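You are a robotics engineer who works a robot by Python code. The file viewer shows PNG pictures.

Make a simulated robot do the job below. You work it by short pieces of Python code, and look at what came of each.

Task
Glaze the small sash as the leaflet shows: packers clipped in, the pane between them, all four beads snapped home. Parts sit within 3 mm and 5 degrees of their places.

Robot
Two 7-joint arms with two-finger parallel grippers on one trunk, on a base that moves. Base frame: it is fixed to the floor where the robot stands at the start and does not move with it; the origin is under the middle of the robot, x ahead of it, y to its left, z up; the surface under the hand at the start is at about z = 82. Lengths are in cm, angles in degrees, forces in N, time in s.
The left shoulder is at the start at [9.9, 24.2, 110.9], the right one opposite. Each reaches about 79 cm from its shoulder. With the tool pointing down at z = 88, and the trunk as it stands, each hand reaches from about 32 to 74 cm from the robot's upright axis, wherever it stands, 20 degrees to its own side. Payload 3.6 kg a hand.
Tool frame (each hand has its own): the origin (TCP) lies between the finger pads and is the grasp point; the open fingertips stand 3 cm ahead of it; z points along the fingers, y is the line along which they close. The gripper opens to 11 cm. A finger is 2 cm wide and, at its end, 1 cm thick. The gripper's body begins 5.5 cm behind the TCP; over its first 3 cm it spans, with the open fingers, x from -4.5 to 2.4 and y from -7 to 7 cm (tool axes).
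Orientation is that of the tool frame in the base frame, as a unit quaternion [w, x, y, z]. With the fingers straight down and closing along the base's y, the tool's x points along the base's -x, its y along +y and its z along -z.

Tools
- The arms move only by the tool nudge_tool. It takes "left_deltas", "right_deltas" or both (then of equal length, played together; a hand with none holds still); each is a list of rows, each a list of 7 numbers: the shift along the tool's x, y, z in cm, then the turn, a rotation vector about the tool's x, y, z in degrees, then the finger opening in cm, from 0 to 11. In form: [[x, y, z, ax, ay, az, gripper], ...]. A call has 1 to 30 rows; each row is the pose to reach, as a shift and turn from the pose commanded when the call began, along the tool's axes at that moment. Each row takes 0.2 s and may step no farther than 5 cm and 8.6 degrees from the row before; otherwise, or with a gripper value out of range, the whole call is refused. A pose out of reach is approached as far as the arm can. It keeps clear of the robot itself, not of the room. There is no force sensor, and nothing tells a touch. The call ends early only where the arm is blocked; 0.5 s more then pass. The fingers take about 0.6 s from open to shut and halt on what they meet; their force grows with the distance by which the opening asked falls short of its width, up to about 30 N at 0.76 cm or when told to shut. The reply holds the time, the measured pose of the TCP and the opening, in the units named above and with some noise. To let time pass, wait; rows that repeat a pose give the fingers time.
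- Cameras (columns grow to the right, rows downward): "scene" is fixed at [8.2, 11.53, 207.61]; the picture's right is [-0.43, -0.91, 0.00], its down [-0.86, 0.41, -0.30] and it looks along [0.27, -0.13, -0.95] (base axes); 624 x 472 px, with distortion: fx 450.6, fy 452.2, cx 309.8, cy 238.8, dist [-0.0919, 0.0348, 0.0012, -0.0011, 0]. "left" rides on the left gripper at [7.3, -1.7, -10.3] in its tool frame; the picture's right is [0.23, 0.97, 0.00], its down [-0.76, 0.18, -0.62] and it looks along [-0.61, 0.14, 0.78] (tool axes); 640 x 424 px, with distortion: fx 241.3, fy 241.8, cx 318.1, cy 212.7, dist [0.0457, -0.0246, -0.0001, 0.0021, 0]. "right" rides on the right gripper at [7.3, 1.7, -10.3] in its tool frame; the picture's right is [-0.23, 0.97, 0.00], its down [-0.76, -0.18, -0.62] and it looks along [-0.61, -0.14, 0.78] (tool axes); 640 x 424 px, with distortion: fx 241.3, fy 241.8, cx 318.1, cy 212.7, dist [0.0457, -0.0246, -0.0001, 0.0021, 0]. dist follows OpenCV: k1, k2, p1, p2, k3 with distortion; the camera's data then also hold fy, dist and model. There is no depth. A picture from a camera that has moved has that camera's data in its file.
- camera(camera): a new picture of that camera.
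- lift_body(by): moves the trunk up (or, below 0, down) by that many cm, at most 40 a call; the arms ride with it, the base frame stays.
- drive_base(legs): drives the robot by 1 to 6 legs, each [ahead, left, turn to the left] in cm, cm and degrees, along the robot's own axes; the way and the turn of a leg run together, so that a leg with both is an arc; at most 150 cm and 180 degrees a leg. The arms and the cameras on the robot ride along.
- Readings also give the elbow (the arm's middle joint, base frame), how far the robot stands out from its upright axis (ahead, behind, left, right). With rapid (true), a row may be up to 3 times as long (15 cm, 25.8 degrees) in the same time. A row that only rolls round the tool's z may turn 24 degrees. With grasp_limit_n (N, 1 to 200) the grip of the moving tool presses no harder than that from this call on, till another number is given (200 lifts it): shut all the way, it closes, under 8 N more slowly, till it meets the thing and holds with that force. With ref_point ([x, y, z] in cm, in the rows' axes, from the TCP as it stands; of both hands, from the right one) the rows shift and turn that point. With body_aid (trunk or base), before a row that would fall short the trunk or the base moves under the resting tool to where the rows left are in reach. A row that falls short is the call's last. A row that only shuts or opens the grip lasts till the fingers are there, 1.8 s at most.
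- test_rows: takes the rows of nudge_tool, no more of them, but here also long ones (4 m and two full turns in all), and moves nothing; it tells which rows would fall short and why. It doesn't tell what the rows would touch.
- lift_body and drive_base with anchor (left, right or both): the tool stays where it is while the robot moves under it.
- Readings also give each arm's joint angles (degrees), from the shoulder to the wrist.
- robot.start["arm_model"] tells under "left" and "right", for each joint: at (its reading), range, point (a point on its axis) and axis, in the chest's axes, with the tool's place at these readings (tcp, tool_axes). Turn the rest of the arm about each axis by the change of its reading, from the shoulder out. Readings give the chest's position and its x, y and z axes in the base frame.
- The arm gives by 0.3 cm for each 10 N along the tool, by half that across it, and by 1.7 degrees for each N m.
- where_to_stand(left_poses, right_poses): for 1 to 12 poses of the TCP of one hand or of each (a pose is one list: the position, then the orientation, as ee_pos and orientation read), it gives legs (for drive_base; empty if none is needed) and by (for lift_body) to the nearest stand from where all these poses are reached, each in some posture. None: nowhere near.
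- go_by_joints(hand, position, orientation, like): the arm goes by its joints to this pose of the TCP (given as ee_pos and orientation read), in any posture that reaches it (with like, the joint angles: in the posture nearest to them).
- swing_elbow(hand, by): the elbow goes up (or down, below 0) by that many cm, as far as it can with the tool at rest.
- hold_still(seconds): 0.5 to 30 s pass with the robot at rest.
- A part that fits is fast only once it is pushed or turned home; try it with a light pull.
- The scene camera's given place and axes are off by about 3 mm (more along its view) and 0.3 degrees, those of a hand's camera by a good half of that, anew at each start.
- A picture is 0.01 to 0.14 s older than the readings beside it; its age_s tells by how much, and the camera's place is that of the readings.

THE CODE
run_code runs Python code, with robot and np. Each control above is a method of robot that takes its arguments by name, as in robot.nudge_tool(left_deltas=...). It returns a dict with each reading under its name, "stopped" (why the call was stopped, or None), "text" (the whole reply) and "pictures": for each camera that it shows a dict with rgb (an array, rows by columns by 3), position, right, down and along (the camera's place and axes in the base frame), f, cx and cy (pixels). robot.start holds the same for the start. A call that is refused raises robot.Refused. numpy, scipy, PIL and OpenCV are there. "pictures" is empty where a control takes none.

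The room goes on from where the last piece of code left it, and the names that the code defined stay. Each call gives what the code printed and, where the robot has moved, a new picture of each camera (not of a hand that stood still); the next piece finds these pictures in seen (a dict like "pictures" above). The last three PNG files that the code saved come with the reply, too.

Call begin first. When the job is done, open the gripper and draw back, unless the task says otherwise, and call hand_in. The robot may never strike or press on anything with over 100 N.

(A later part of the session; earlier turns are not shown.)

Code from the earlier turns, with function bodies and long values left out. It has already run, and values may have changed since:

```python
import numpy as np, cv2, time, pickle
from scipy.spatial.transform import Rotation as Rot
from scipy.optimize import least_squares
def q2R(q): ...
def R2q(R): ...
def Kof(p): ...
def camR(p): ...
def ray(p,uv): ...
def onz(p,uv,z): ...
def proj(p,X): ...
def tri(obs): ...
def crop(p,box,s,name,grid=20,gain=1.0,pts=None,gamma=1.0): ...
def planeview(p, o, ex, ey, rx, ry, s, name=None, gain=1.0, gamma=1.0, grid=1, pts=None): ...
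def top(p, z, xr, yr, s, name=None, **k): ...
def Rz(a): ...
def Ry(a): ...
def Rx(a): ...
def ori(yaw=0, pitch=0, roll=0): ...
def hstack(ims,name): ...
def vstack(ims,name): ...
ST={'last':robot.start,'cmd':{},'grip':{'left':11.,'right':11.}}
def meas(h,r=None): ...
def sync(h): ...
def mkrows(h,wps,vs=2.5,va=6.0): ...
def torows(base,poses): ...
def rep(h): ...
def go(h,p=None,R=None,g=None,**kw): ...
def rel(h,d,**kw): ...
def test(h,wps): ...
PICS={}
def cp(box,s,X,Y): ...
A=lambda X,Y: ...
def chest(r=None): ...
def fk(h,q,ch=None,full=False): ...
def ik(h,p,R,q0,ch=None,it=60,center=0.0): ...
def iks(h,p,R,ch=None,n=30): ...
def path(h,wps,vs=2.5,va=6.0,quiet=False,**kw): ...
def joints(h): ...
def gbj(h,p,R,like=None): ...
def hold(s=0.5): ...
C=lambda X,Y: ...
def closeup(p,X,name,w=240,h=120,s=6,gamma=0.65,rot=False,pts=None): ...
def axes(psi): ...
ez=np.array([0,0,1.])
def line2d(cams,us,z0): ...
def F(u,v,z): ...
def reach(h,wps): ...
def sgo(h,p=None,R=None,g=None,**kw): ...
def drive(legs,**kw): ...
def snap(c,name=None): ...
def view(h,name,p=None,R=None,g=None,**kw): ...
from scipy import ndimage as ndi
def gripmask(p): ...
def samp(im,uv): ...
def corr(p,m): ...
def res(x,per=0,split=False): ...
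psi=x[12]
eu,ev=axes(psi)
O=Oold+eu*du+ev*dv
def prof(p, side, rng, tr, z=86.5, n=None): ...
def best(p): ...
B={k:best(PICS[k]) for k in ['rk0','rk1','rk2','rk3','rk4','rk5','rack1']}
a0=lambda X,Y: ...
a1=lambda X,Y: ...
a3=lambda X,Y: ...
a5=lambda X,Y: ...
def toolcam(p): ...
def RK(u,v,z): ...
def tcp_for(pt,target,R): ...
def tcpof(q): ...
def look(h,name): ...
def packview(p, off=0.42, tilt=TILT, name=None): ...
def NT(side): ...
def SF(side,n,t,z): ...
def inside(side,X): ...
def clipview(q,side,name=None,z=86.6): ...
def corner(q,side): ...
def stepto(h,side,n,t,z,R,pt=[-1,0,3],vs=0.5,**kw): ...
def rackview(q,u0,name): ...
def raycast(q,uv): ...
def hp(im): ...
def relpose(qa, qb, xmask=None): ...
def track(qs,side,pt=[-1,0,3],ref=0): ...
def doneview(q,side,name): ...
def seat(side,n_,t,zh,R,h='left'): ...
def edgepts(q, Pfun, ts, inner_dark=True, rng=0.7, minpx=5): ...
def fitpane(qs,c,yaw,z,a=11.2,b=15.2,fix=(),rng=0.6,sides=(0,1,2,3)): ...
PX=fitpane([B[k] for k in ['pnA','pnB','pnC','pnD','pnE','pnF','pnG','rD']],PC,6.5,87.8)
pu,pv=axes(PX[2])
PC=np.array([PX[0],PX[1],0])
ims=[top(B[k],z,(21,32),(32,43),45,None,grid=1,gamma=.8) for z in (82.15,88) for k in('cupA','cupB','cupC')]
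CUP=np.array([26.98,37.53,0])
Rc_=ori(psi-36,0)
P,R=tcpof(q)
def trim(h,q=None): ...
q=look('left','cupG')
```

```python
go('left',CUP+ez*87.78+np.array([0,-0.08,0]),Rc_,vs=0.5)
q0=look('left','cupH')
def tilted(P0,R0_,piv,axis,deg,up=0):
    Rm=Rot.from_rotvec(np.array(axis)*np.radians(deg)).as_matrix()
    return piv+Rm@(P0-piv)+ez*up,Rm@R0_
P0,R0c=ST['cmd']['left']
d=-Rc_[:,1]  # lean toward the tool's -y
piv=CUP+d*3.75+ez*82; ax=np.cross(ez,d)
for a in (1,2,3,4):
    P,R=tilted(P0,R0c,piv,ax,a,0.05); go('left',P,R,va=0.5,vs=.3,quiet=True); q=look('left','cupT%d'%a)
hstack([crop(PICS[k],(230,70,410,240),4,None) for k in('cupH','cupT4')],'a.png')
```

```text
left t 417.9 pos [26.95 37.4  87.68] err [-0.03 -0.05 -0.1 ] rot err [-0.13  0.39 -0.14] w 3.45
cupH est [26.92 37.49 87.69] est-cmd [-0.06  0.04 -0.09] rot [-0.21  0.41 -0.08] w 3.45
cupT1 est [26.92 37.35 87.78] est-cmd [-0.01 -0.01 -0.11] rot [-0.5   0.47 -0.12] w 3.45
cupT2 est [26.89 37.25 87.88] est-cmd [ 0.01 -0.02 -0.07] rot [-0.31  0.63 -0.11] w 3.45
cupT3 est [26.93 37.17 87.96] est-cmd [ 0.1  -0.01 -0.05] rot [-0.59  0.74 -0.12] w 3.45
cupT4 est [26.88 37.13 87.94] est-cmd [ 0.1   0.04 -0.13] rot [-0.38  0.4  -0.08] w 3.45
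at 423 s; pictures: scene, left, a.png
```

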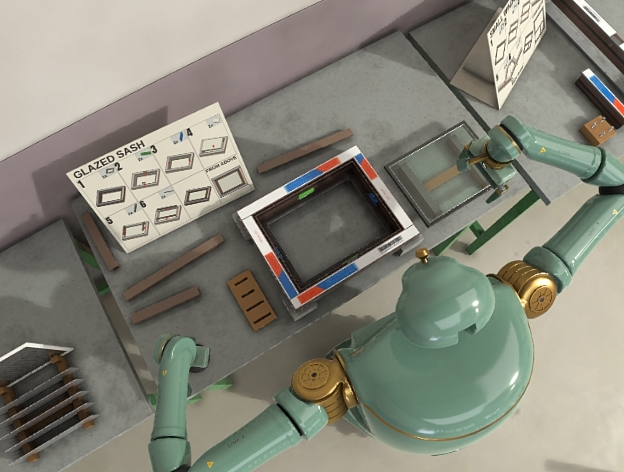

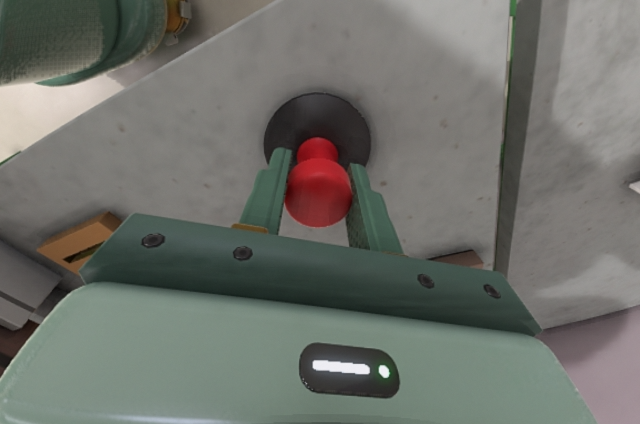

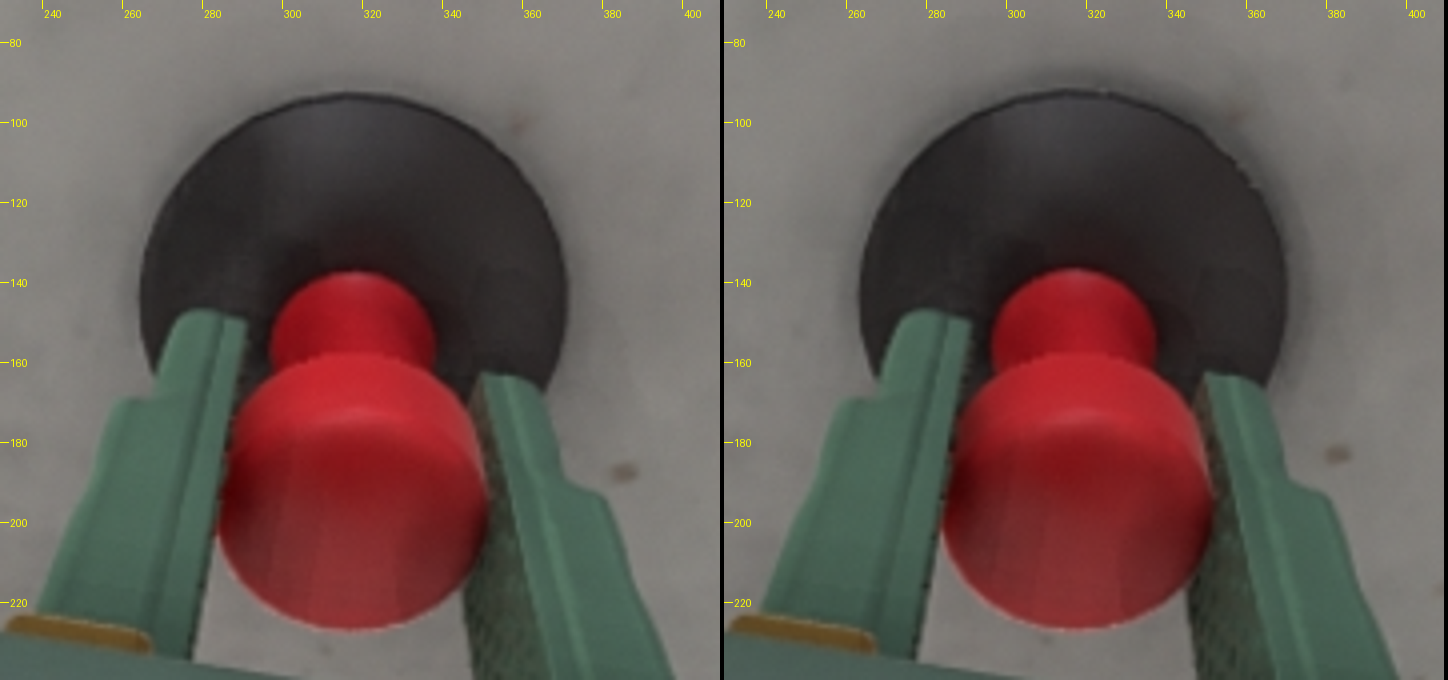

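```python
for a in (4,6,8,10,12):
    P,R=tilted(P0,R0c,piv,ax,a,0.35); go('left',P,R,va=1,vs=.3,quiet=True); q=look('left','cupU%d'%a)
    if (tcpof(q)[0]-P)[2]>-0.17: break
hstack([crop(PICS[k],(230,70,410,240),4,None) for k in('cupH','cupU%d'%a)],'a.png')
```

```text
cupU4 est [26.89 37.16 87.93] est-cmd [ 0.11  0.07 -0.44] rot [-0.52  0.46 -0.04] w 3.45
cupU6 est [26.77 37.16 87.99] est-cmd [ 0.1   0.25 -0.5 ] rot [-0.48  0.4   0.04] w 3.45
cupU8 est [26.77 37.06 88.09] est-cmd [ 0.2   0.35 -0.49] rot [-0.51  0.64  0.02] w 3.45
cupU10 est [26.85 37.   88.21] est-cmd [ 0.39  0.47 -0.47] rot [-0.15  0.33  0.13] w 3.46
cupU12 est [26.62 36.91 88.29] est-cmd [ 0.27  0.58 -0.48] rot [0.04 0.37 0.24] w 3.5
at 429 s; pictures: scene, left, a.png
```

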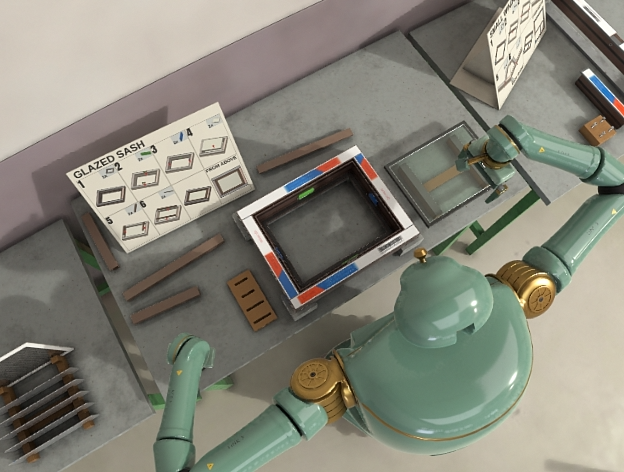

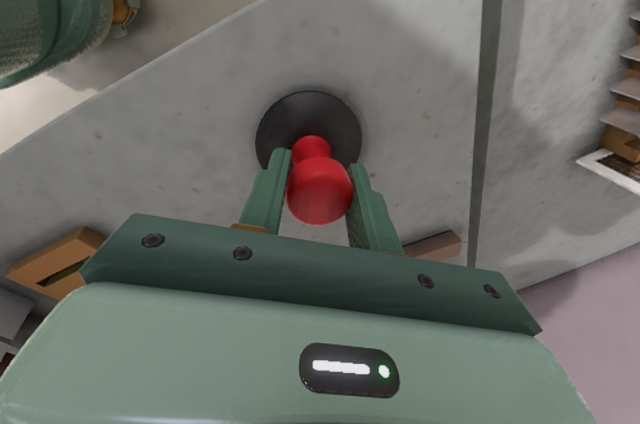

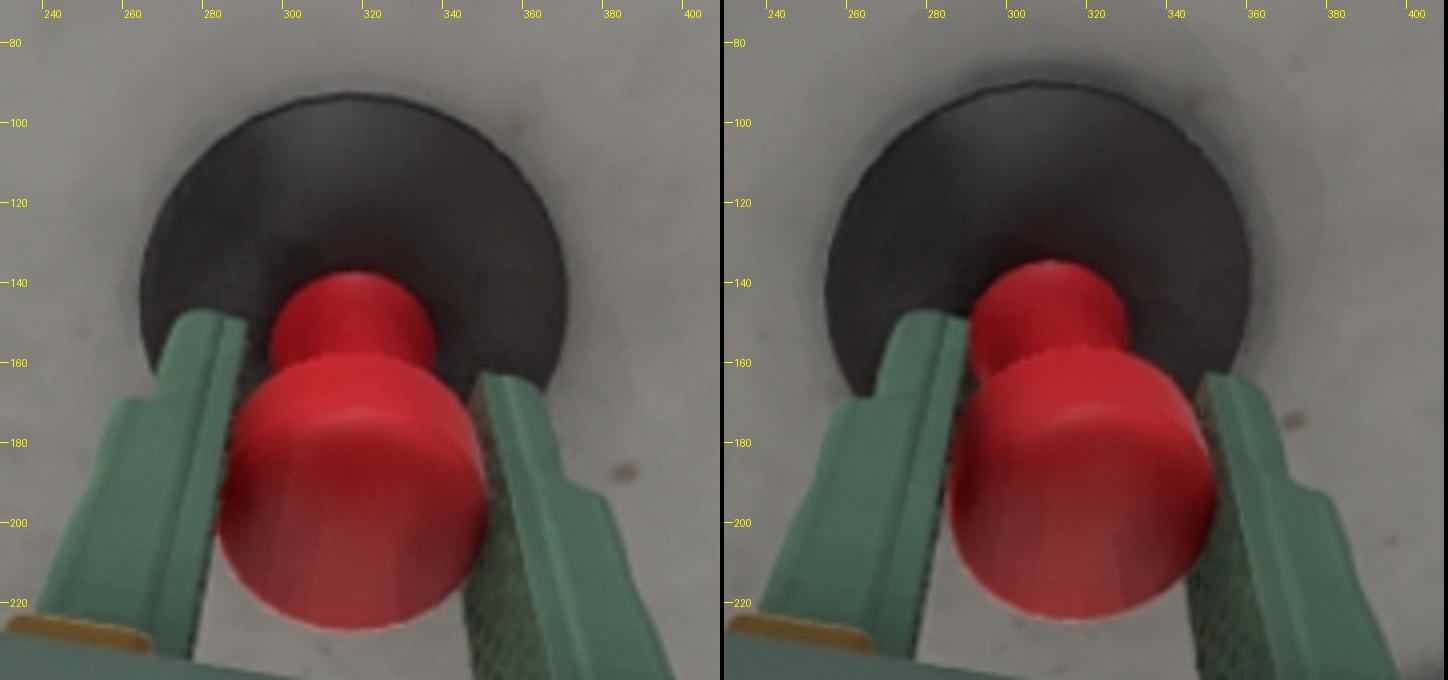

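```python
hold(3); q=look('left','cupW')
def tablepose(qa,qb,z=82):
    A=hp(qa['rgb']);Bi=hp(qb['rgb']);m=gripmask(qa).copy(); m[70:,220:410]=1
    m=cv2.dilate(m,np.ones((9,9),np.uint8)); m[:6]=1;m[:,:6]=1;m[:,-6:]=1
    y,x_=np.nonzero(m==0); X=onz(qa,np.c_[x_,y],z); L=(X-O)@np.c_[eu,ev]
    ok=(L[:,0]>-19.5)&(L[:,1]<60)&(L[:,1]>33)&(L[:,0]<0)
    X=X[ok][::2];val=A[y,x_][ok][::2]
    def f(v):
        uv=proj(corr(qb,v),X); return ndi.map_coordinates(Bi,[uv[:,1],uv[:,0]],order=1,mode='nearest')-val
    s=least_squares(lambda v:f(v-1),np.ones(6),loss='soft_l1',f_scale=0.01,diff_step=2e-3)
    return corr(qb,s.x-1)
def radial(q,c,angs,r0,r1,ch,sgn):
    im=q['rgb'].astype(float);G=ndi.spline_filter(ch(im));out=[]
    for a in np.radians(angs):
        r=np.linspace(r0,r1,120);uv=np.c_[c[0]+r*np.cos(a),c[1]+r*np.sin(a)]
        dg=sgn*np.gradient(samp(G,uv));i=np.argmax(dg[4:-4])+4;w=np.clip(dg[i-4:i+5]-.5*dg[i],0,None);ii=(w*np.arange(i-4,i+5)).sum()/w.sum()
        out.append([np.interp(ii,np.arange(120),uv[:,j]) for j in(0,1)])
    return np.array(out)
def cupfit(q,x0):
    rim=radial(q,(314,142),np.arange(175,370,6),40,66,lambda im:im.mean(2),1)
    topc=radial(q,(317,195),np.arange(50,140,6),20,42,lambda im:im[...,0]-im[...,1],-1)
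    def f(x):
        c=x[:3];n=np.array([x[3],x[4],1.]);n/=np.linalg.norm(n);o=[]
        for pts,h,r in((rim,0.1,3.75),(topc,6.15,1.78)):
            d=ray(q,pts);cc=c+n*h;t=((cc-q['position'])@n)/(d@n);o.append(np.linalg.norm(q['position']+d*t[:,None]-cc,axis=1)-r)
        return np.concatenate(o)
    s=least_squares(f,x0,loss='soft_l1',f_scale=.03);return s.x,np.std(s.fun)
for k in ['cupH','cupG','cupT2','cupT4','cupU4','cupU6','cupU8','cupU10','cupU12','cupW']:
    q=tablepose(B['cupH'],B[k]);x_,e=cupfit(q,np.r_[CUP[:2],82,0,0]);P,R=tcpof(q)
    print(k,'tcp',P,'cup',x_[:3],'tilt',np.degrees(x_[3:]),round(e,3))
```

```text
cupW est [26.69 36.83 88.49] est-cmd [ 0.35  0.49 -0.28] rot [0.05 0.37 0.21] w 3.52
cupH tcp [26.92 37.49 87.69] cup [26.8  37.54 82.08] tilt [-0.55  0.12] 0.011
cupG tcp [26.95 37.52 87.71] cup [26.8  37.54 82.1 ] tilt [-0.23  0.43] 0.011
cupT2 tcp [26.86 37.33 87.8 ] cup [26.81 37.54 82.2 ] tilt [-1.35 -1.65] 0.013
cupT4 tcp [26.8  37.21 87.89] cup [26.8  37.53 82.26] tilt [-1.57 -2.7 ] 0.016
cupU4 tcp [26.81 37.23 87.88] cup [26.8  37.53 82.2 ] tilt [-1.03 -2.58] 0.012
cupU6 tcp [26.77 37.17 87.95] cup [26.8  37.54 82.23] tilt [-1.21 -2.88] 0.012
cupU8 tcp [26.75 37.1  88.01] cup [26.79 37.53 82.33] tilt [-2.12 -3.09] 0.013
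cupU10 tcp [26.69 37.   88.11] cup [26.79 37.51 82.41] tilt [-2.62 -3.7 ] 0.011
cupU12 tcp [26.63 36.94 88.2 ] cup [26.78 37.52 82.39] tilt [-2.39 -4.18] 0.011
cupW tcp [26.65 36.88 88.39] cup [26.79 37.51 82.38] tilt [-2.05 -4.27] 0.009
at 433 s; pictures: scene
```

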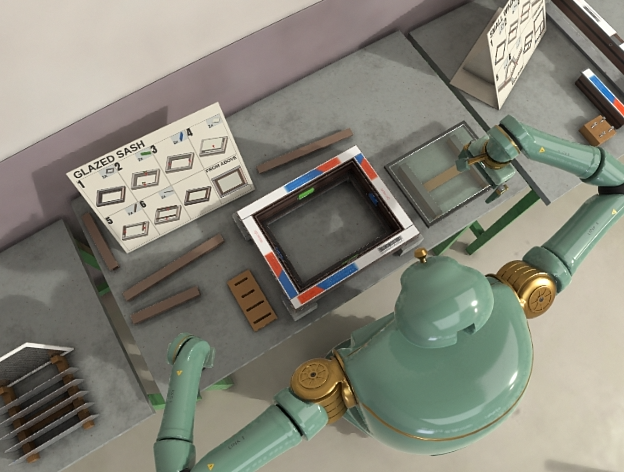

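```python
def cuplog(name):
    hold(); p=snap('left',name); q=tablepose(B['cupH'],best(p)); B[name]=q
    P,R=tcpof(q);pc,Rc=ST['cmd']['left']
    c0=proj(q,CUP+ez*82.1)[0];c1=proj(q,CUP+ez*88.2)[0]
    x_,e=cupfit(q,np.r_[CUP[:2],82,0,0])
    print(name,'tcp',P,'tcp-cmd',P-pc,'rot',Rot.from_matrix(R@Rc.T).as_rotvec(degrees=True),'| cup',x_[:3],'tilt',np.degrees(x_[3:]),round(e,3),'w',p['w']); return q
for a,up in ((9,0.35),(6,0.3),(4,0.2)):
    P,R=tilted(P0,R0c,piv,ax,a,up); go('left',P,R,va=1.5,vs=.3,quiet=True); cuplog('cupB%d'%a)
go('left',g=5.5); cuplog('cupO')
go('left',P0,R0c,va=2); cuplog('cupO2')
print(ST['last']['text'])
```

```text
cupB9 tcp [26.74 37.09 88.31] tcp-cmd [ 0.23  0.47 -0.33] rot [0.42 0.02 0.11] | cup [26.79 37.53 82.26] tilt [-1.36 -2.37] 0.013 w 3.5
cupB6 tcp [26.83 37.28 88.23] tcp-cmd [ 0.16  0.38 -0.2 ] rot [ 0.61 -0.37  0.12] | cup [26.8  37.53 82.17] tilt [-0.96 -0.65] 0.011 w 3.5
cupB4 tcp [26.93 37.42 88.22] tcp-cmd [ 0.16  0.32 -0.01] rot [ 0.75 -0.29  0.12] | cup [26.8  37.54 82.14] tilt [-0.1   0.48] 0.011 w 3.49
left t 436.8 pos [26.95 37.15 87.99] err [ 0.17  0.06 -0.23] rot err [-0.12 -0.11  0.19] w 5.48
cupO tcp [26.83 37.26 88.  ] tcp-cmd [ 0.06  0.17 -0.22] rot [-0.18  0.06  0.11] | cup [26.79 37.54 82.06] tilt [0.27 0.32] 0.112 w 5.48
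left t 438.0 pos [27.04 37.6  87.59] err [ 0.06  0.15 -0.19] rot err [-0.02  0.36  0.19] w 5.48
cupO2 tcp [27.06 37.53 87.54] tcp-cmd [ 0.08  0.08 -0.24] rot [0.15 0.37 0.13] | cup [26.8  37.55 82.05] tilt [0.38 0.04] 0.103 w 5.48
time_s: 438.5
left_ee_pos: [27.03, 37.61, 87.62]
left_orientation: [-0.002, 0.253, 0.967, 0.0]
left_width: 5.48
left_joint angles: [61.0, 107.8, -73.9, 120.1, 110.5, -76.9, 6.6]
left_elbow: [1.01, 41.16, 118.71]
right_ee_pos: [34.1, -45.96, 108.02]
right_orientation: [0.003, 0.666, 0.746, 0.002]
right_width: 10.99
right_joint angles: [139.8, 73.6, -105.4, 126.8, -113.0, 125.9, -87.3]
right_elbow: [15.09, -67.21, 120.51]
trunk travel left (down, up): [-25.7, 50.6]
robot x, y, heading: [-3.02, -13.54, -0.0]
stands out: [44.3, 32.2, 60.7, 60.2]
chest position: [3.95, -13.67, 114.24]
chest axes: [[0.9815, -0.0017, -0.1912], [0.0017, 1.0, -0.0001], [0.1912, -0.0003, 0.9815]]
at 439 s; pictures: scene, left
```

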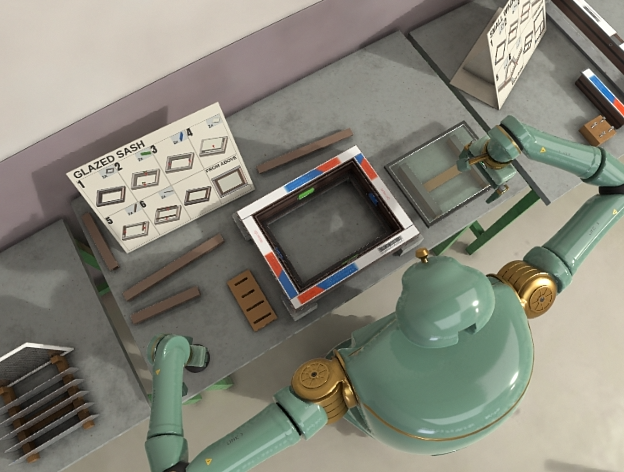

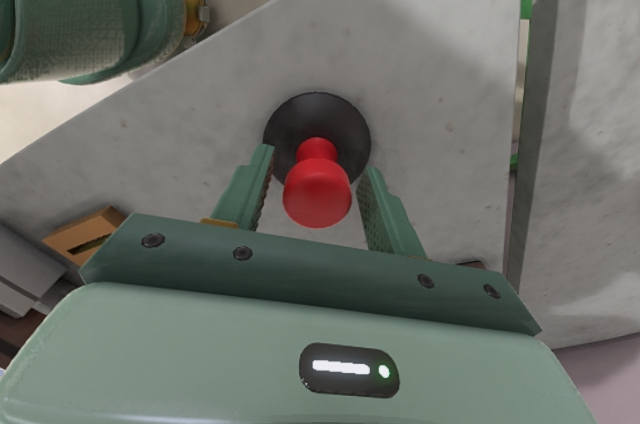

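```python
CUP=np.array([26.80,37.54,0])
ST['cmd']['left']=tcpof(B['cupO2'])
go('left',CUP+ez*87.75,Rc_,quiet=True); cuplog('cupP')
go('left',g=4.0,quiet=True); cuplog('cupP2')
go('left',g=0,quiet=True); cuplog('cupP3')
P0,R0c=ST['cmd']['left']; piv=CUP+d*3.75+ez*82
for a in (2,4,6,8,10,12,15,18):
    P,R=tilted(P0,R0c,piv,ax,a,0.0); go('left',P,R,va=1,vs=.3,quiet=True); q=cuplog('cupX%d'%a)
    if np.linalg.norm((tcpof(q)[0]-P)[:2])>0.7: break
```

```text
cupP tcp [26.79 37.59 87.73] tcp-cmd [-0.01  0.05 -0.02] rot [-0.05 -0.04 -0.37] | cup [26.8  37.54 81.99] tilt [ 1.05 -0.26] 0.093 w 5.48
cupP2 tcp [26.81 37.6  87.69] tcp-cmd [ 0.01  0.06 -0.06] rot [-0.09 -0.09 -0.37] | cup [26.8  37.54 82.01] tilt [0.72 0.05] 0.01 w 3.98
cupP3 tcp [26.79 37.6  87.7 ] tcp-cmd [-0.01  0.06 -0.05] rot [-0.2  -0.16 -0.36] | cup [26.81 37.54 82.02] tilt [0.47 0.17] 0.01 w 3.45
cupX2 tcp [26.72 37.45 87.76] tcp-cmd [ 0.02  0.09 -0.12] rot [-0.47  0.19 -0.39] | cup [26.8  37.54 82.09] tilt [-0.34 -1.28] 0.01 w 3.45
cupX4 tcp [26.59 37.33 87.87] tcp-cmd [-0.01  0.15 -0.13] rot [-0.69 -0.15 -0.4 ] | cup [26.79 37.53 82.28] tilt [-2.54 -2.11] 0.012 w 3.45
cupX6 tcp [26.56 37.23 87.94] tcp-cmd [ 0.07  0.23 -0.17] rot [-0.57  0.11 -0.28] | cup [26.8  37.53 82.29] tilt [-2.34 -3.  ] 0.014 w 3.45
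cupX8 tcp [26.51 37.14 88.04] tcp-cmd [ 0.12  0.33 -0.18] rot [-0.21 -0.07 -0.13] | cup [26.79 37.52 82.38] tilt [-2.88 -3.56] 0.011 w 3.45
cupX10 tcp [26.49 37.1  88.1 ] tcp-cmd [ 0.21  0.48 -0.21] rot [-0.24  0.15  0.09] | cup [26.78 37.52 82.43] tilt [-3.4  -3.56] 0.01 w 3.48
cupX12 tcp [26.41 36.97 88.24] tcp-cmd [ 0.24  0.55 -0.16] rot [-0.27  0.05  0.13] | cup [26.77 37.51 82.5 ] tilt [-3.81 -4.5 ] 0.011 w 3.49
cupX15 tcp [26.26 36.81 88.45] tcp-cmd [ 0.26  0.67 -0.07] rot [-0.17 -0.32 -0.13] | cup [26.77 37.5  82.55] tilt [-4.27 -5.69] 0.013 w 3.5
at 451 s; pictures: scene, left
```

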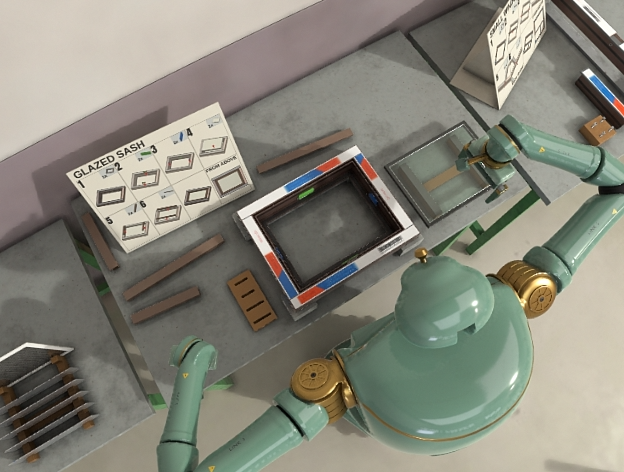

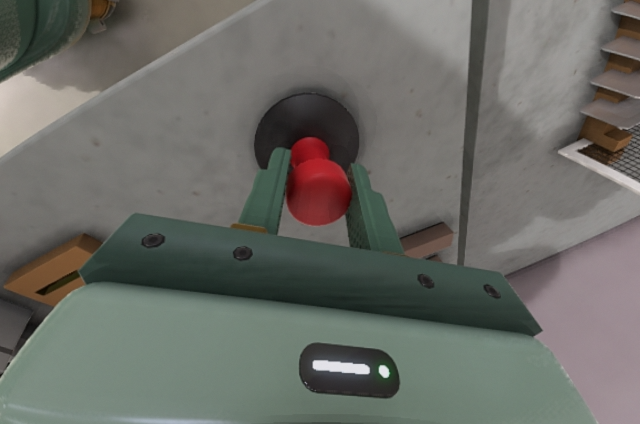

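```python
Pc,Rcc=ST['cmd']['left']
Pa,_=tilted(P0,R0c,piv,ax,15,0.0)
for ah,up in ((12,0.1),(9,0.2),(9,0.45),(9,0.7)):
    _,R=tilted(P0,R0c,piv,ax,ah,0.0)
    go('left',Pa+ez*up,R,va=1,vs=.3,quiet=True); q=cuplog('cupY%d_%g'%(ah,up))
    e=tcpof(q)[0]-(Pa+ez*up)
    if np.linalg.norm(e[:2])<0.3: print('released'); break
```

```text
cupY12_0.1 tcp [26.3  36.93 88.47] tcp-cmd [ 0.29  0.8  -0.16] rot [ 0.42 -0.82 -0.01] | cup [26.79 37.51 82.44] tilt [-3.69 -4.65] 0.014 w 3.54
cupY9_0.2 tcp [26.31 36.97 88.57] tcp-cmd [ 0.31  0.83 -0.15] rot [ 0.23 -0.49  0.09] | cup [26.78 37.51 82.5 ] tilt [-4.4  -4.65] 0.01 w 3.44
cupY9_0.45 tcp [26.31 36.94 88.67] tcp-cmd [ 0.31  0.81 -0.31] rot [ 0.08 -0.44  0.14] | cup [26.79 37.52 82.45] tilt [-3.62 -4.96] 0.013 w 3.44
cupY9_0.7 tcp [26.31 36.95 88.74] tcp-cmd [ 0.31  0.82 -0.48] rot [-0.09 -0.48  0.14] | cup [26.78 37.53 82.46] tilt [-3.75 -4.87] 0.025 w 3.43
at 455 s; pictures: scene, left
```

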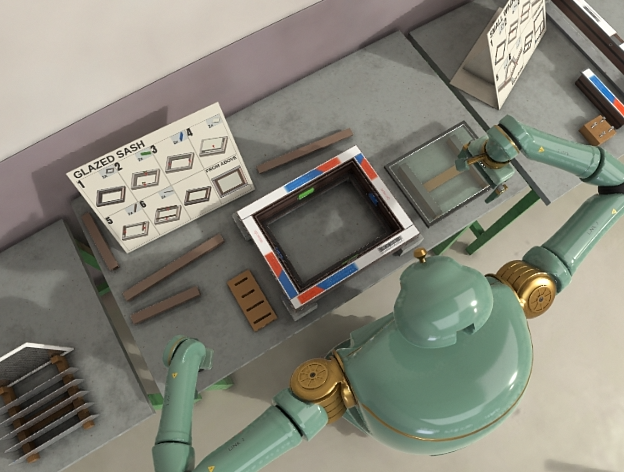

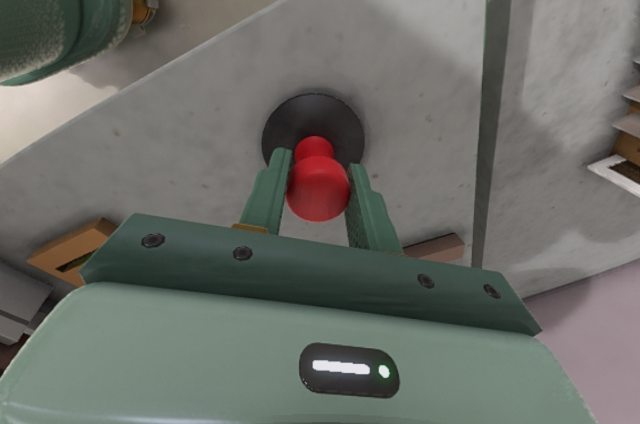

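```python
P,R=tilted(P0,R0c,piv,ax,4,0.3); go('left',P,R,va=1.5,vs=.3,quiet=True)
go('left',g=5.5,quiet=True); go('left',CUP+ez*87.75,Rc_,va=2,quiet=True); q=cuplog('cupZ0')
trim('left',q); go('left',g=4.0,quiet=True); cuplog('cupZ1')
go('left',g=0,quiet=True); cuplog('cupZ2')
P0,R0c=ST['cmd']['left']
for up in (0.3,0.6,0.9,0.0):
    go('left',P0+ez*up,R0c,vs=.3,quiet=True); cuplog('pull%g'%up)
for tw in (2,5,10,0):
    go('left',P0,Rz(tw)@R0c,va=2,quiet=True); cuplog('twist%g'%tw)
hstack([crop(PICS[k],(230,70,410,240),4,None) for k in('cupZ2','twist10')],'a.png')
```

```text
cupZ0 tcp [26.72 37.52 87.86] tcp-cmd [-0.08 -0.02  0.11] rot [-0.06 -0.45 -0.29] | cup [26.81 37.54 82.08] tilt [-0.6  -0.09] 0.083 w 5.54
cupZ1 tcp [26.77 37.58 87.73] tcp-cmd [-0.03  0.04 -0.02] rot [0.15 0.07 0.24] | cup [26.81 37.53 82.05] tilt [-0.27 -0.26] 0.011 w 4.03
cupZ2 tcp [26.79 37.58 87.72] tcp-cmd [-0.01  0.04 -0.03] rot [-0.2   0.26  0.24] | cup [26.81 37.54 82.09] tilt [-0.57  0.17] 0.011 w 3.47
pull0.3 tcp [26.82 37.58 87.73] tcp-cmd [ 0.02  0.04 -0.32] rot [-0.23  0.54  0.22] | cup [26.81 37.54 82.11] tilt [-0.38  0.28] 0.012 w 3.47
pull0.6 tcp [26.84 37.58 87.74] tcp-cmd [ 0.04  0.04 -0.61] rot [-0.25  0.76  0.23] | cup [26.81 37.54 82.11] tilt [-0.07  0.16] 0.012 w 3.47
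pull0.9 tcp [26.84 37.58 87.73] tcp-cmd [ 0.04  0.04 -0.92] rot [-0.24  0.72  0.22] | cup [26.81 37.54 82.12] tilt [-0.27  0.1 ] 0.012 w 3.47
pull0 tcp [26.83 37.56 87.74] tcp-cmd [ 0.03  0.02 -0.01] rot [-0.14  0.63  0.24] | cup [26.8  37.53 82.13] tilt [-0.35  0.05] 0.011 w 3.47
twist2 tcp [26.87 37.57 87.76] tcp-cmd [0.07 0.03 0.01] rot [-0.33  0.43 -1.07] | cup [26.8  37.54 82.15] tilt [0.19 0.17] 0.011 w 3.47
twist5 tcp [26.84 37.6  87.78] tcp-cmd [0.04 0.06 0.03] rot [-0.21  0.4  -0.96] | cup [26.8  37.53 82.07] tilt [1.19 0.14] 0.01 w 3.45
twist10 tcp [26.89 37.59 87.8 ] tcp-cmd [0.09 0.05 0.05] rot [ 0.04  0.44 -1.  ] | cup [26.8  37.53 82.16] tilt [0.57 0.42] 0.012 w 3.44
twist0 tcp [26.94 37.55 87.78] tcp-cmd [0.14 0.01 0.03] rot [-0.07 -0.09  1.18] | cup [26.8  37.54 82.09] tilt [0.66 0.32] 0.011 w 3.43
at 472 s; pictures: scene, left, a.png
```

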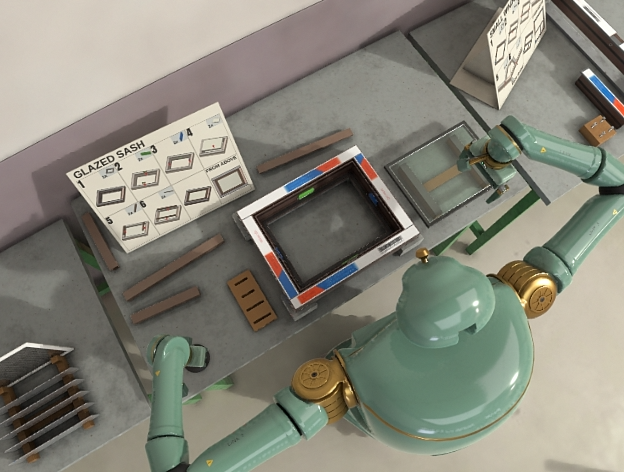

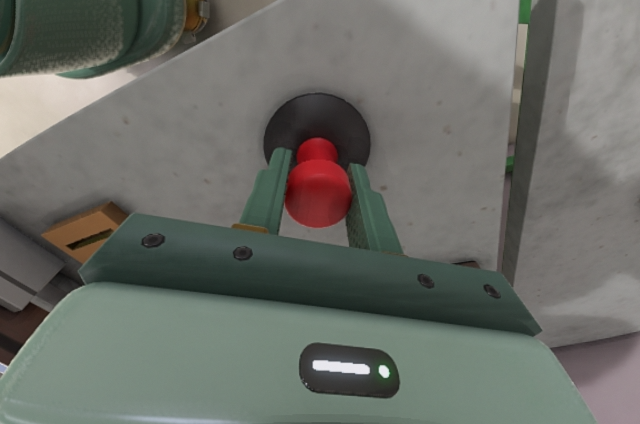

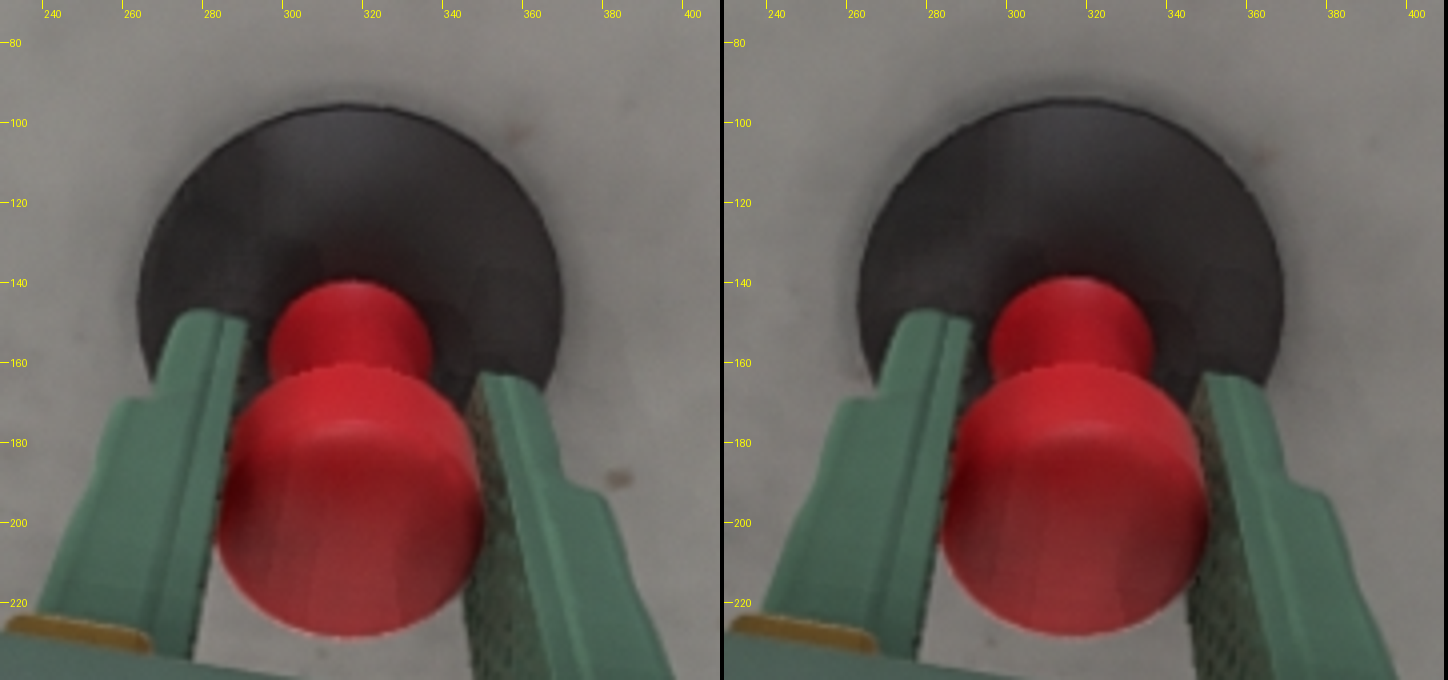

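```python
def regrip():
    go('left',g=5.5,quiet=True); go('left',CUP+ez*87.75,Rc_,va=2,quiet=True); hold(); q=tablepose(B['cupH'],best(snap('left')))
    trim('left',q); go('left',g=4.0,quiet=True); cuplog('rg1'); go('left',g=0,quiet=True); cuplog('rg2')
regrip()
P0,R0c=ST['cmd']['left']
def lean(d,angs,up=0,lim=0.6):
    piv=CUP+d*3.75+ez*82; ax=np.cross(ez,d)
    for a in angs:
        P,R=tilted(P0,R0c,piv,ax,a,up); go('left',P,R,va=1,vs=.3,quiet=True); q=cuplog('ln%g'%a)
        if np.linalg.norm((tcpof(q)[0]-P)[:2])>lim: break
lean(Rc_[:,1],(1,2,4,6,8,10))
```

```text
rg1 tcp [26.82 37.5  87.7 ] tcp-cmd [ 0.02 -0.04 -0.05] rot [-0.19 -0.07 -0.32] | cup [26.8  37.54 82.06] tilt [0.26 0.13] 0.009 w 4.06
rg2 tcp [26.84 37.54 87.7 ] tcp-cmd [ 0.04  0.   -0.05] rot [-0.03 -0.25 -0.31] | cup [26.8  37.54 82.06] tilt [ 0.06 -0.03] 0.01 w 3.46
ln1 tcp [26.88 37.61 87.74] tcp-cmd [ 0.03 -0.02 -0.08] rot [ 0.17 -0.37 -0.3 ] | cup [26.8  37.54 82.11] tilt [0.39 0.68] 0.009 w 3.46
ln2 tcp [26.89 37.7  87.79] tcp-cmd [-0.01 -0.02 -0.09] rot [ 0.14 -0.7  -0.29] | cup [26.81 37.54 82.16] tilt [0.46 1.48] 0.011 w 3.46
ln4 tcp [26.99 37.83 87.89] tcp-cmd [-0.01 -0.07 -0.1 ] rot [ 0.24 -0.32 -0.24] | cup [26.81 37.54 82.21] tilt [1.87 2.56] 0.013 w 3.46
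ln6 tcp [27.01 37.94 87.98] tcp-cmd [-0.09 -0.14 -0.13] rot [ 0.07 -0.51 -0.17] | cup [26.81 37.56 82.43] tilt [0.27 4.12] 0.013 w 3.46
ln8 tcp [27.11 38.   88.05] tcp-cmd [-0.1  -0.27 -0.16] rot [ 0.06  0.03 -0.11] | cup [26.82 37.56 82.42] tilt [1.37 4.3 ] 0.012 w 3.47
ln10 tcp [27.13 38.09 88.17] tcp-cmd [-0.19 -0.37 -0.15] rot [-0.18 -0.18 -0.12] | cup [26.82 37.57 82.43] tilt [1.68 4.58] 0.012 w 3.46
at 484 s; pictures: scene, left
```

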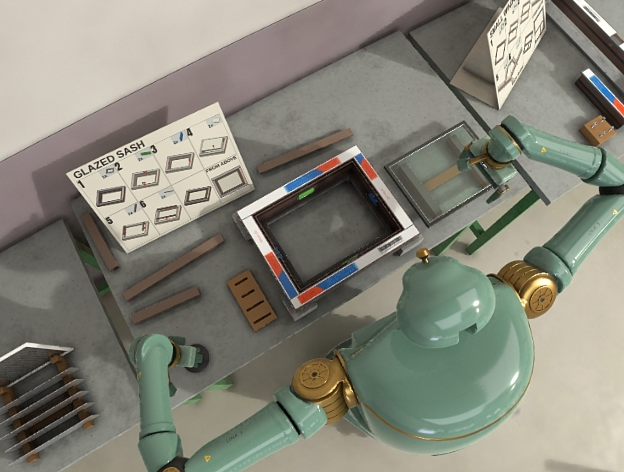

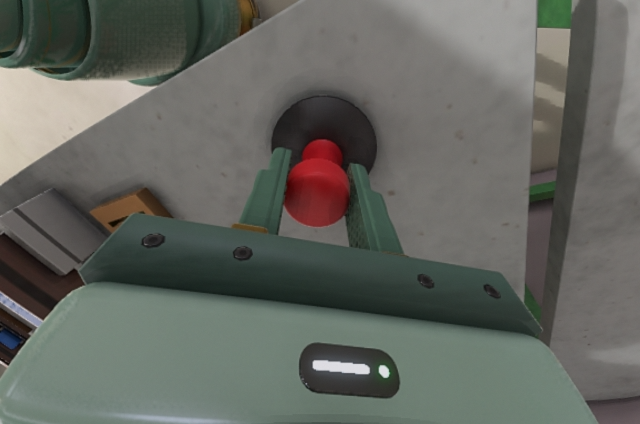

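```python
hold(7); cuplog('h7'); hold(8); cuplog('h15')
lean(Rc_[:,1],(12,14,16,18,20,22),lim=0.92)
```

```text
h7 tcp [27.17 38.11 88.41] tcp-cmd [-0.15 -0.35  0.1 ] rot [-0.26 -0.18 -0.1 ] | cup [26.82 37.58 82.43] tilt [1.51 4.33] 0.01 w 3.46
h15 tcp [27.18 38.11 88.45] tcp-cmd [-0.14 -0.35  0.13] rot [-0.28 -0.21 -0.07] | cup [26.82 37.58 82.42] tilt [1.61 4.38] 0.012 w 3.46
ln12 tcp [27.24 38.24 88.5 ] tcp-cmd [-0.19 -0.41  0.09] rot [-0.29 -0.21 -0.12] | cup [26.82 37.58 82.47] tilt [2.19 5.23] 0.01 w 3.5
ln14 tcp [27.29 38.35 88.51] tcp-cmd [-0.25 -0.5   0.02] rot [-0.17 -0.03 -0.21] | cup [26.76 37.75 83.74] tilt [-5.93 11.15] 0.055 w 3.51
ln16 tcp [27.35 38.46 88.57] tcp-cmd [-0.3  -0.59  0.  ] rot [-0.14 -0.18 -0.31] | cup [26.74 37.8  83.96] tilt [-6.22 12.79] 0.206 w 3.53
ln18 tcp [27.72 39.3  88.65] tcp-cmd [-0.05  0.06  0.02] rot [-0.16 -0.08 -0.2 ] | cup [27.01 38.58 84.37] tilt [-6.91 15.58] 0.195 w 3.47
ln20 tcp [27.84 39.53 88.74] tcp-cmd [-0.04  0.08  0.05] rot [-0.32 -0.13 -0.11] | cup [27.05 38.64 84.46] tilt [-5.74 17.58] 0.201 w 3.47
ln22 tcp [27.95 39.65 88.79] tcp-cmd [-0.05 -0.01  0.06] rot [ 0.04 -0.26 -0.05] | cup [27.1  38.74 84.76] tilt [-6.34 19.72] 0.266 w 3.47
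at 507 s; pictures: scene, left
```

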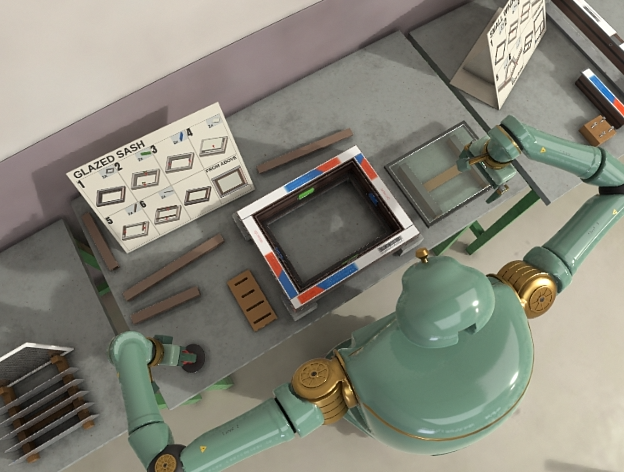

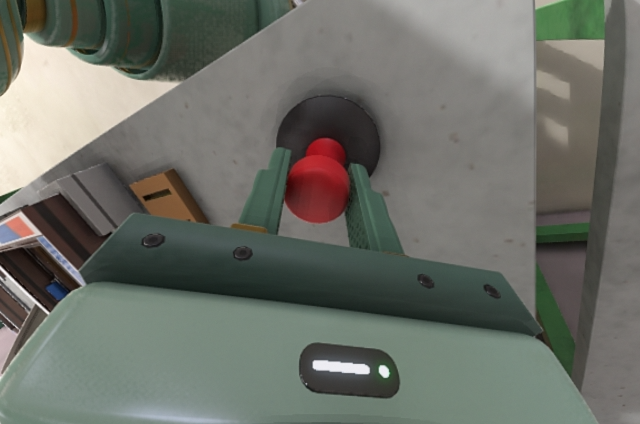

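```python
rel('left',[0,0,3],vs=1)
go('left',CUP+ez*99,Rc_,va=4)
q=look('left','cupUp')
def cupfit2(q,x0,it=3):
    x=np.array(x0,float);im=q['rgb'].astype(float)
    G=ndi.spline_filter(im.mean(2));Rd=ndi.spline_filter(im[...,0]-im[...,1])
    def fr(x):
        n=np.array([x[3],x[4],x0n]);n/=np.linalg.norm(n);a=np.cross(n,[0,1,0]);a/=np.linalg.norm(a);return x[:3],n,a,np.cross(n,a)
    x0n=-1.
    for k in range(it):
        c,n,a,b=fr(x);obs=[]
        if a[0]<0:a=-a
        for h,r,angs,Im,sg in((0.1,3.75,np.arange(-95,96,5),G,1),(6.15,1.78,np.arange(125,236,6),Rd,-1)):
            pts=[]
            for t in np.radians(angs):
                e=a*np.cos(t)+b*np.sin(t);s=np.linspace(-1,1,81)*(0.9 if k==0 else .4)
                uv=proj(q,c+n*h+e*(r+s[:,None]));dg=sg*np.gradient(samp(Im,uv));i=np.argmax(dg[5:-5])+5
                w=np.clip(dg[i-5:i+6]-.5*dg[i],0,None)
                if w.sum()<=0: continue
                ii=(w*np.arange(i-5,i+6)).sum()/w.sum();pts.append([np.interp(ii,np.arange(81),uv[:,j]) for j in(0,1)])
            obs.append((np.array(pts),h,r))
        def f(x):
            c,n,_,_=fr(x);o=[]
            for pts,h,r in obs:
                d=ray(q,pts);cc=c+n*h;t=((cc-q['position'])@n)/(d@n);o.append(np.linalg.norm(q['position']+d*t[:,None]-cc,axis=1)-r)
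            return np.concatenate(o)
        s=least_squares(f,x,loss='soft_l1',f_scale=.03);x=s.x
    c,n,_,_=fr(x);print('cup in tool',c,'axis',np.degrees(n[:2]),'res',np.std(s.fun).round(3));return c,n
cupfit2(toolcam(PICS['rg2']),[0,0,5.7,0,0])
CT,CN=cupfit2(toolcam(PICS['cupUp']),[0,0.6,6.1,0,-0.1])
crop(PICS['cupUp'],(230,70,410,240),4,'a.png')
```

```text
left t 508.1 pos [28.08 39.75 91.83] err [0.08 0.1  0.09] rot err [-0.08 -0.51  0.09] w 3.47
left t 509.8 pos [26.86 37.71 99.12] err [0.06 0.17 0.12] rot err [-0.2  -0.3  -0.14] w 3.47
cupUp est [26.85 37.68 99.13] est-cmd [0.05 0.14 0.13] rot [-0.29 -0.29 -0.14] w 3.47
cup in tool [ 0.05 -0.03  5.6 ] axis [0.29 0.16] res 0.01
cup in tool [0.04 0.68 5.99] axis [ 1.16 -7.83] res 0.014
at 510 s; pictures: scene, left, a.png
```

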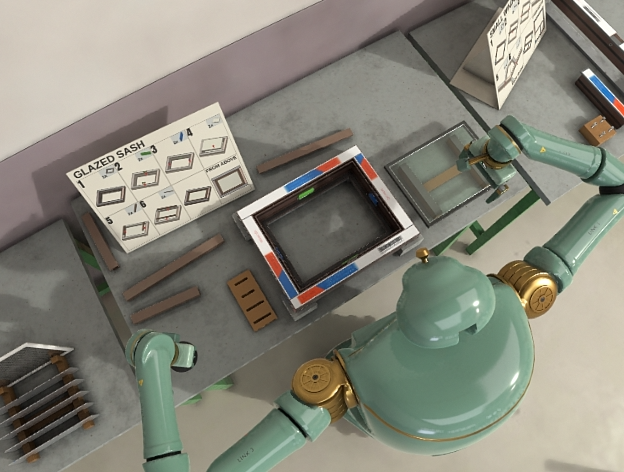

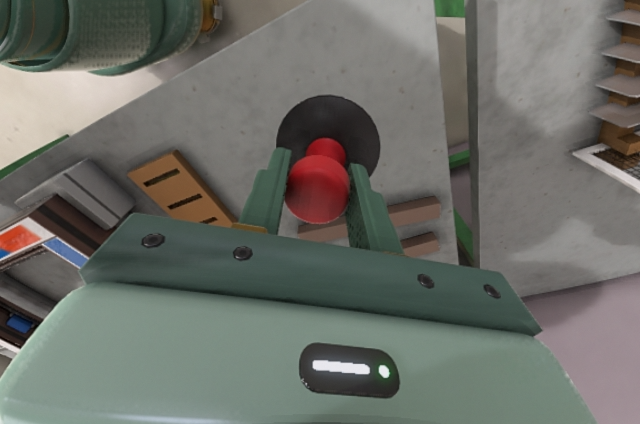

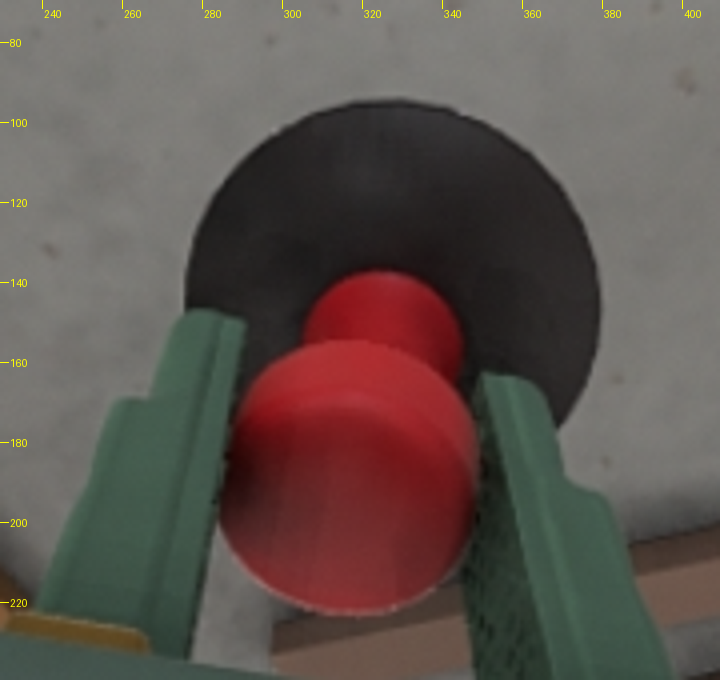

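```python
sgo('left',[36,25,105],Rc_)
sgo('left',[42,5,105],Rc_)
sgo('right',[33,-48,112],ori(psi-90,0))
drive([[0,-26,0]])
print(meas('left')[0],meas('right')[0],ST['last']['right_elbow'])
# tool orientation that levels the cup
v=np.cross(CN,[0,0,-1.]); Rlev=Rot.from_rotvec(v/np.linalg.norm(v)*np.arccos(-CN[2])).as_matrix()
Rcup=Rc_@Rlev; print(Rcup@CN)
tgt=tcp_for(CT,PC+ez*91,Rcup); print(tgt)
print(reach('left',[(tgt+ez*6,Rcup),(tgt-ez*5,Rcup)]), reach('left',[(PC+ez*104,Rc_),(PC+ez*92,Rc_)]))
```

```text
left t 512.1 pos [ 35.89  25.05 105.37] err [-0.11  0.05  0.37] rot err [-0.2  -0.3  -0.28] w 3.47
left t 514.3 pos [ 41.84   4.89 105.24] err [-0.16 -0.11  0.24] rot err [-0.23 -0.41 -0.14] w 3.47
right t 515.8 pos [ 33.09 -48.15 111.89] err [ 0.09 -0.15 -0.11] rot err [-0.14 -0.33 -0.  ] w 10.99
stopped None base [-3.15, -39.8, 0.1]
[ 41.89 -21.04 105.32] [ 33.15 -74.03 111.94] [13.83, -93.57, 121.12]
[-0. -0.  1.]
[ 45.21 -50.39  97.03]
True True
at 519 s; pictures: scene, right, left
```

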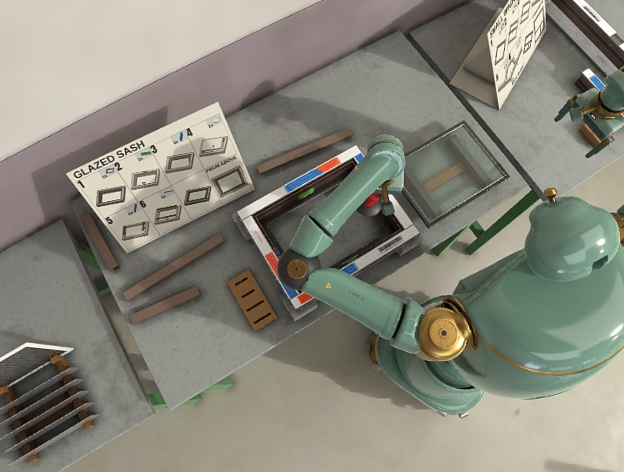

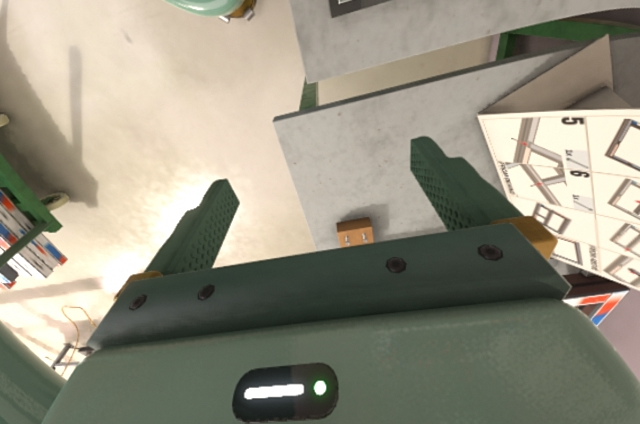

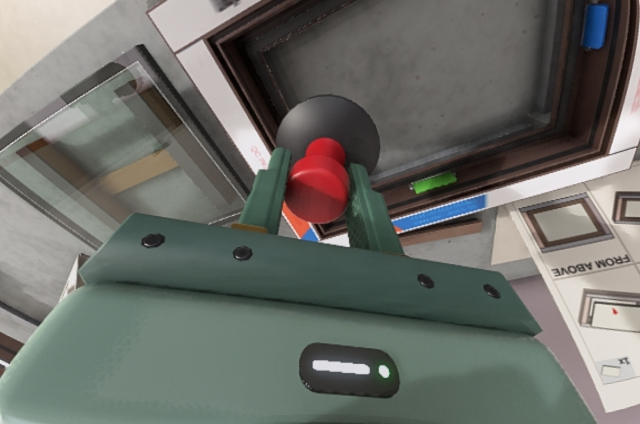

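```python
go('left',tcp_for(CT,PC+ez*98,Rcup),Rcup)
q1=look('left','pnL1')
go('left',tcp_for(CT,PC+ez*89.3,Rcup),Rcup,vs=1.5)
q=look('left','pnL2')
CT,CN=cupfit2(toolcam(PICS['pnL2']),np.r_[CT,CN[0],CN[1]])
_gm=gripmask
def gripmask(p):
    m=_gm(p)
    if p.get('w',11)<9: m[(85 if p.get('w',11)<4.5 else 130):,225:410]=1
    return m
x_=fitpane([q1,q],PC,PX[2],86.81,11.33,15.33,fix=(3,4,5))
P,R=tcpof(q); print('cup centre',P+R@CT,'axis',np.degrees(R@CN)[:2])
planeview(q,PC+ez*86.9,-pv,-pu,(-18,18),(-14,14),35,'a.png',grid=2,gamma=.8)
```

```text
left t 521.5 pos [ 45.3  -50.19 104.03] err [0.09 0.2  0.  ] rot err [0.2  0.03 0.01] w 3.47
pnL1 est [ 45.32 -50.33 104.03] est-cmd [0.12 0.06 0.  ] rot [-0.04  0.19 -0.04] w 3.47
left t 523.5 pos [ 45.31 -50.3   95.28] err [ 0.1   0.09 -0.05] rot err [0.01 0.2  0.01] w 3.47
pnL2 est [ 45.24 -50.4   95.29] est-cmd [ 0.03 -0.02 -0.04] rot [0.01 0.22 0.01] w 3.47
cup in tool [0.05 0.66 6.01] axis [ 0.85 -7.61] res 0.012
fit [ 44.91 -50.43   6.45  86.81  11.33  15.33]
[(0, 0, 8, 0.02), (0, 1, 19, 0.01), (0, 2, 13, 0.06), (0, 3, 9, 0.15), (1, 0, 7, 0.11), (1, 1, 17, 0.06), (1, 2, 11, -0.0), (1, 3, 9, 0.13)]
cup centre [ 44.98 -50.46  89.25] axis [0.6  0.03]
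at 524 s; pictures: scene, left, a.png
```

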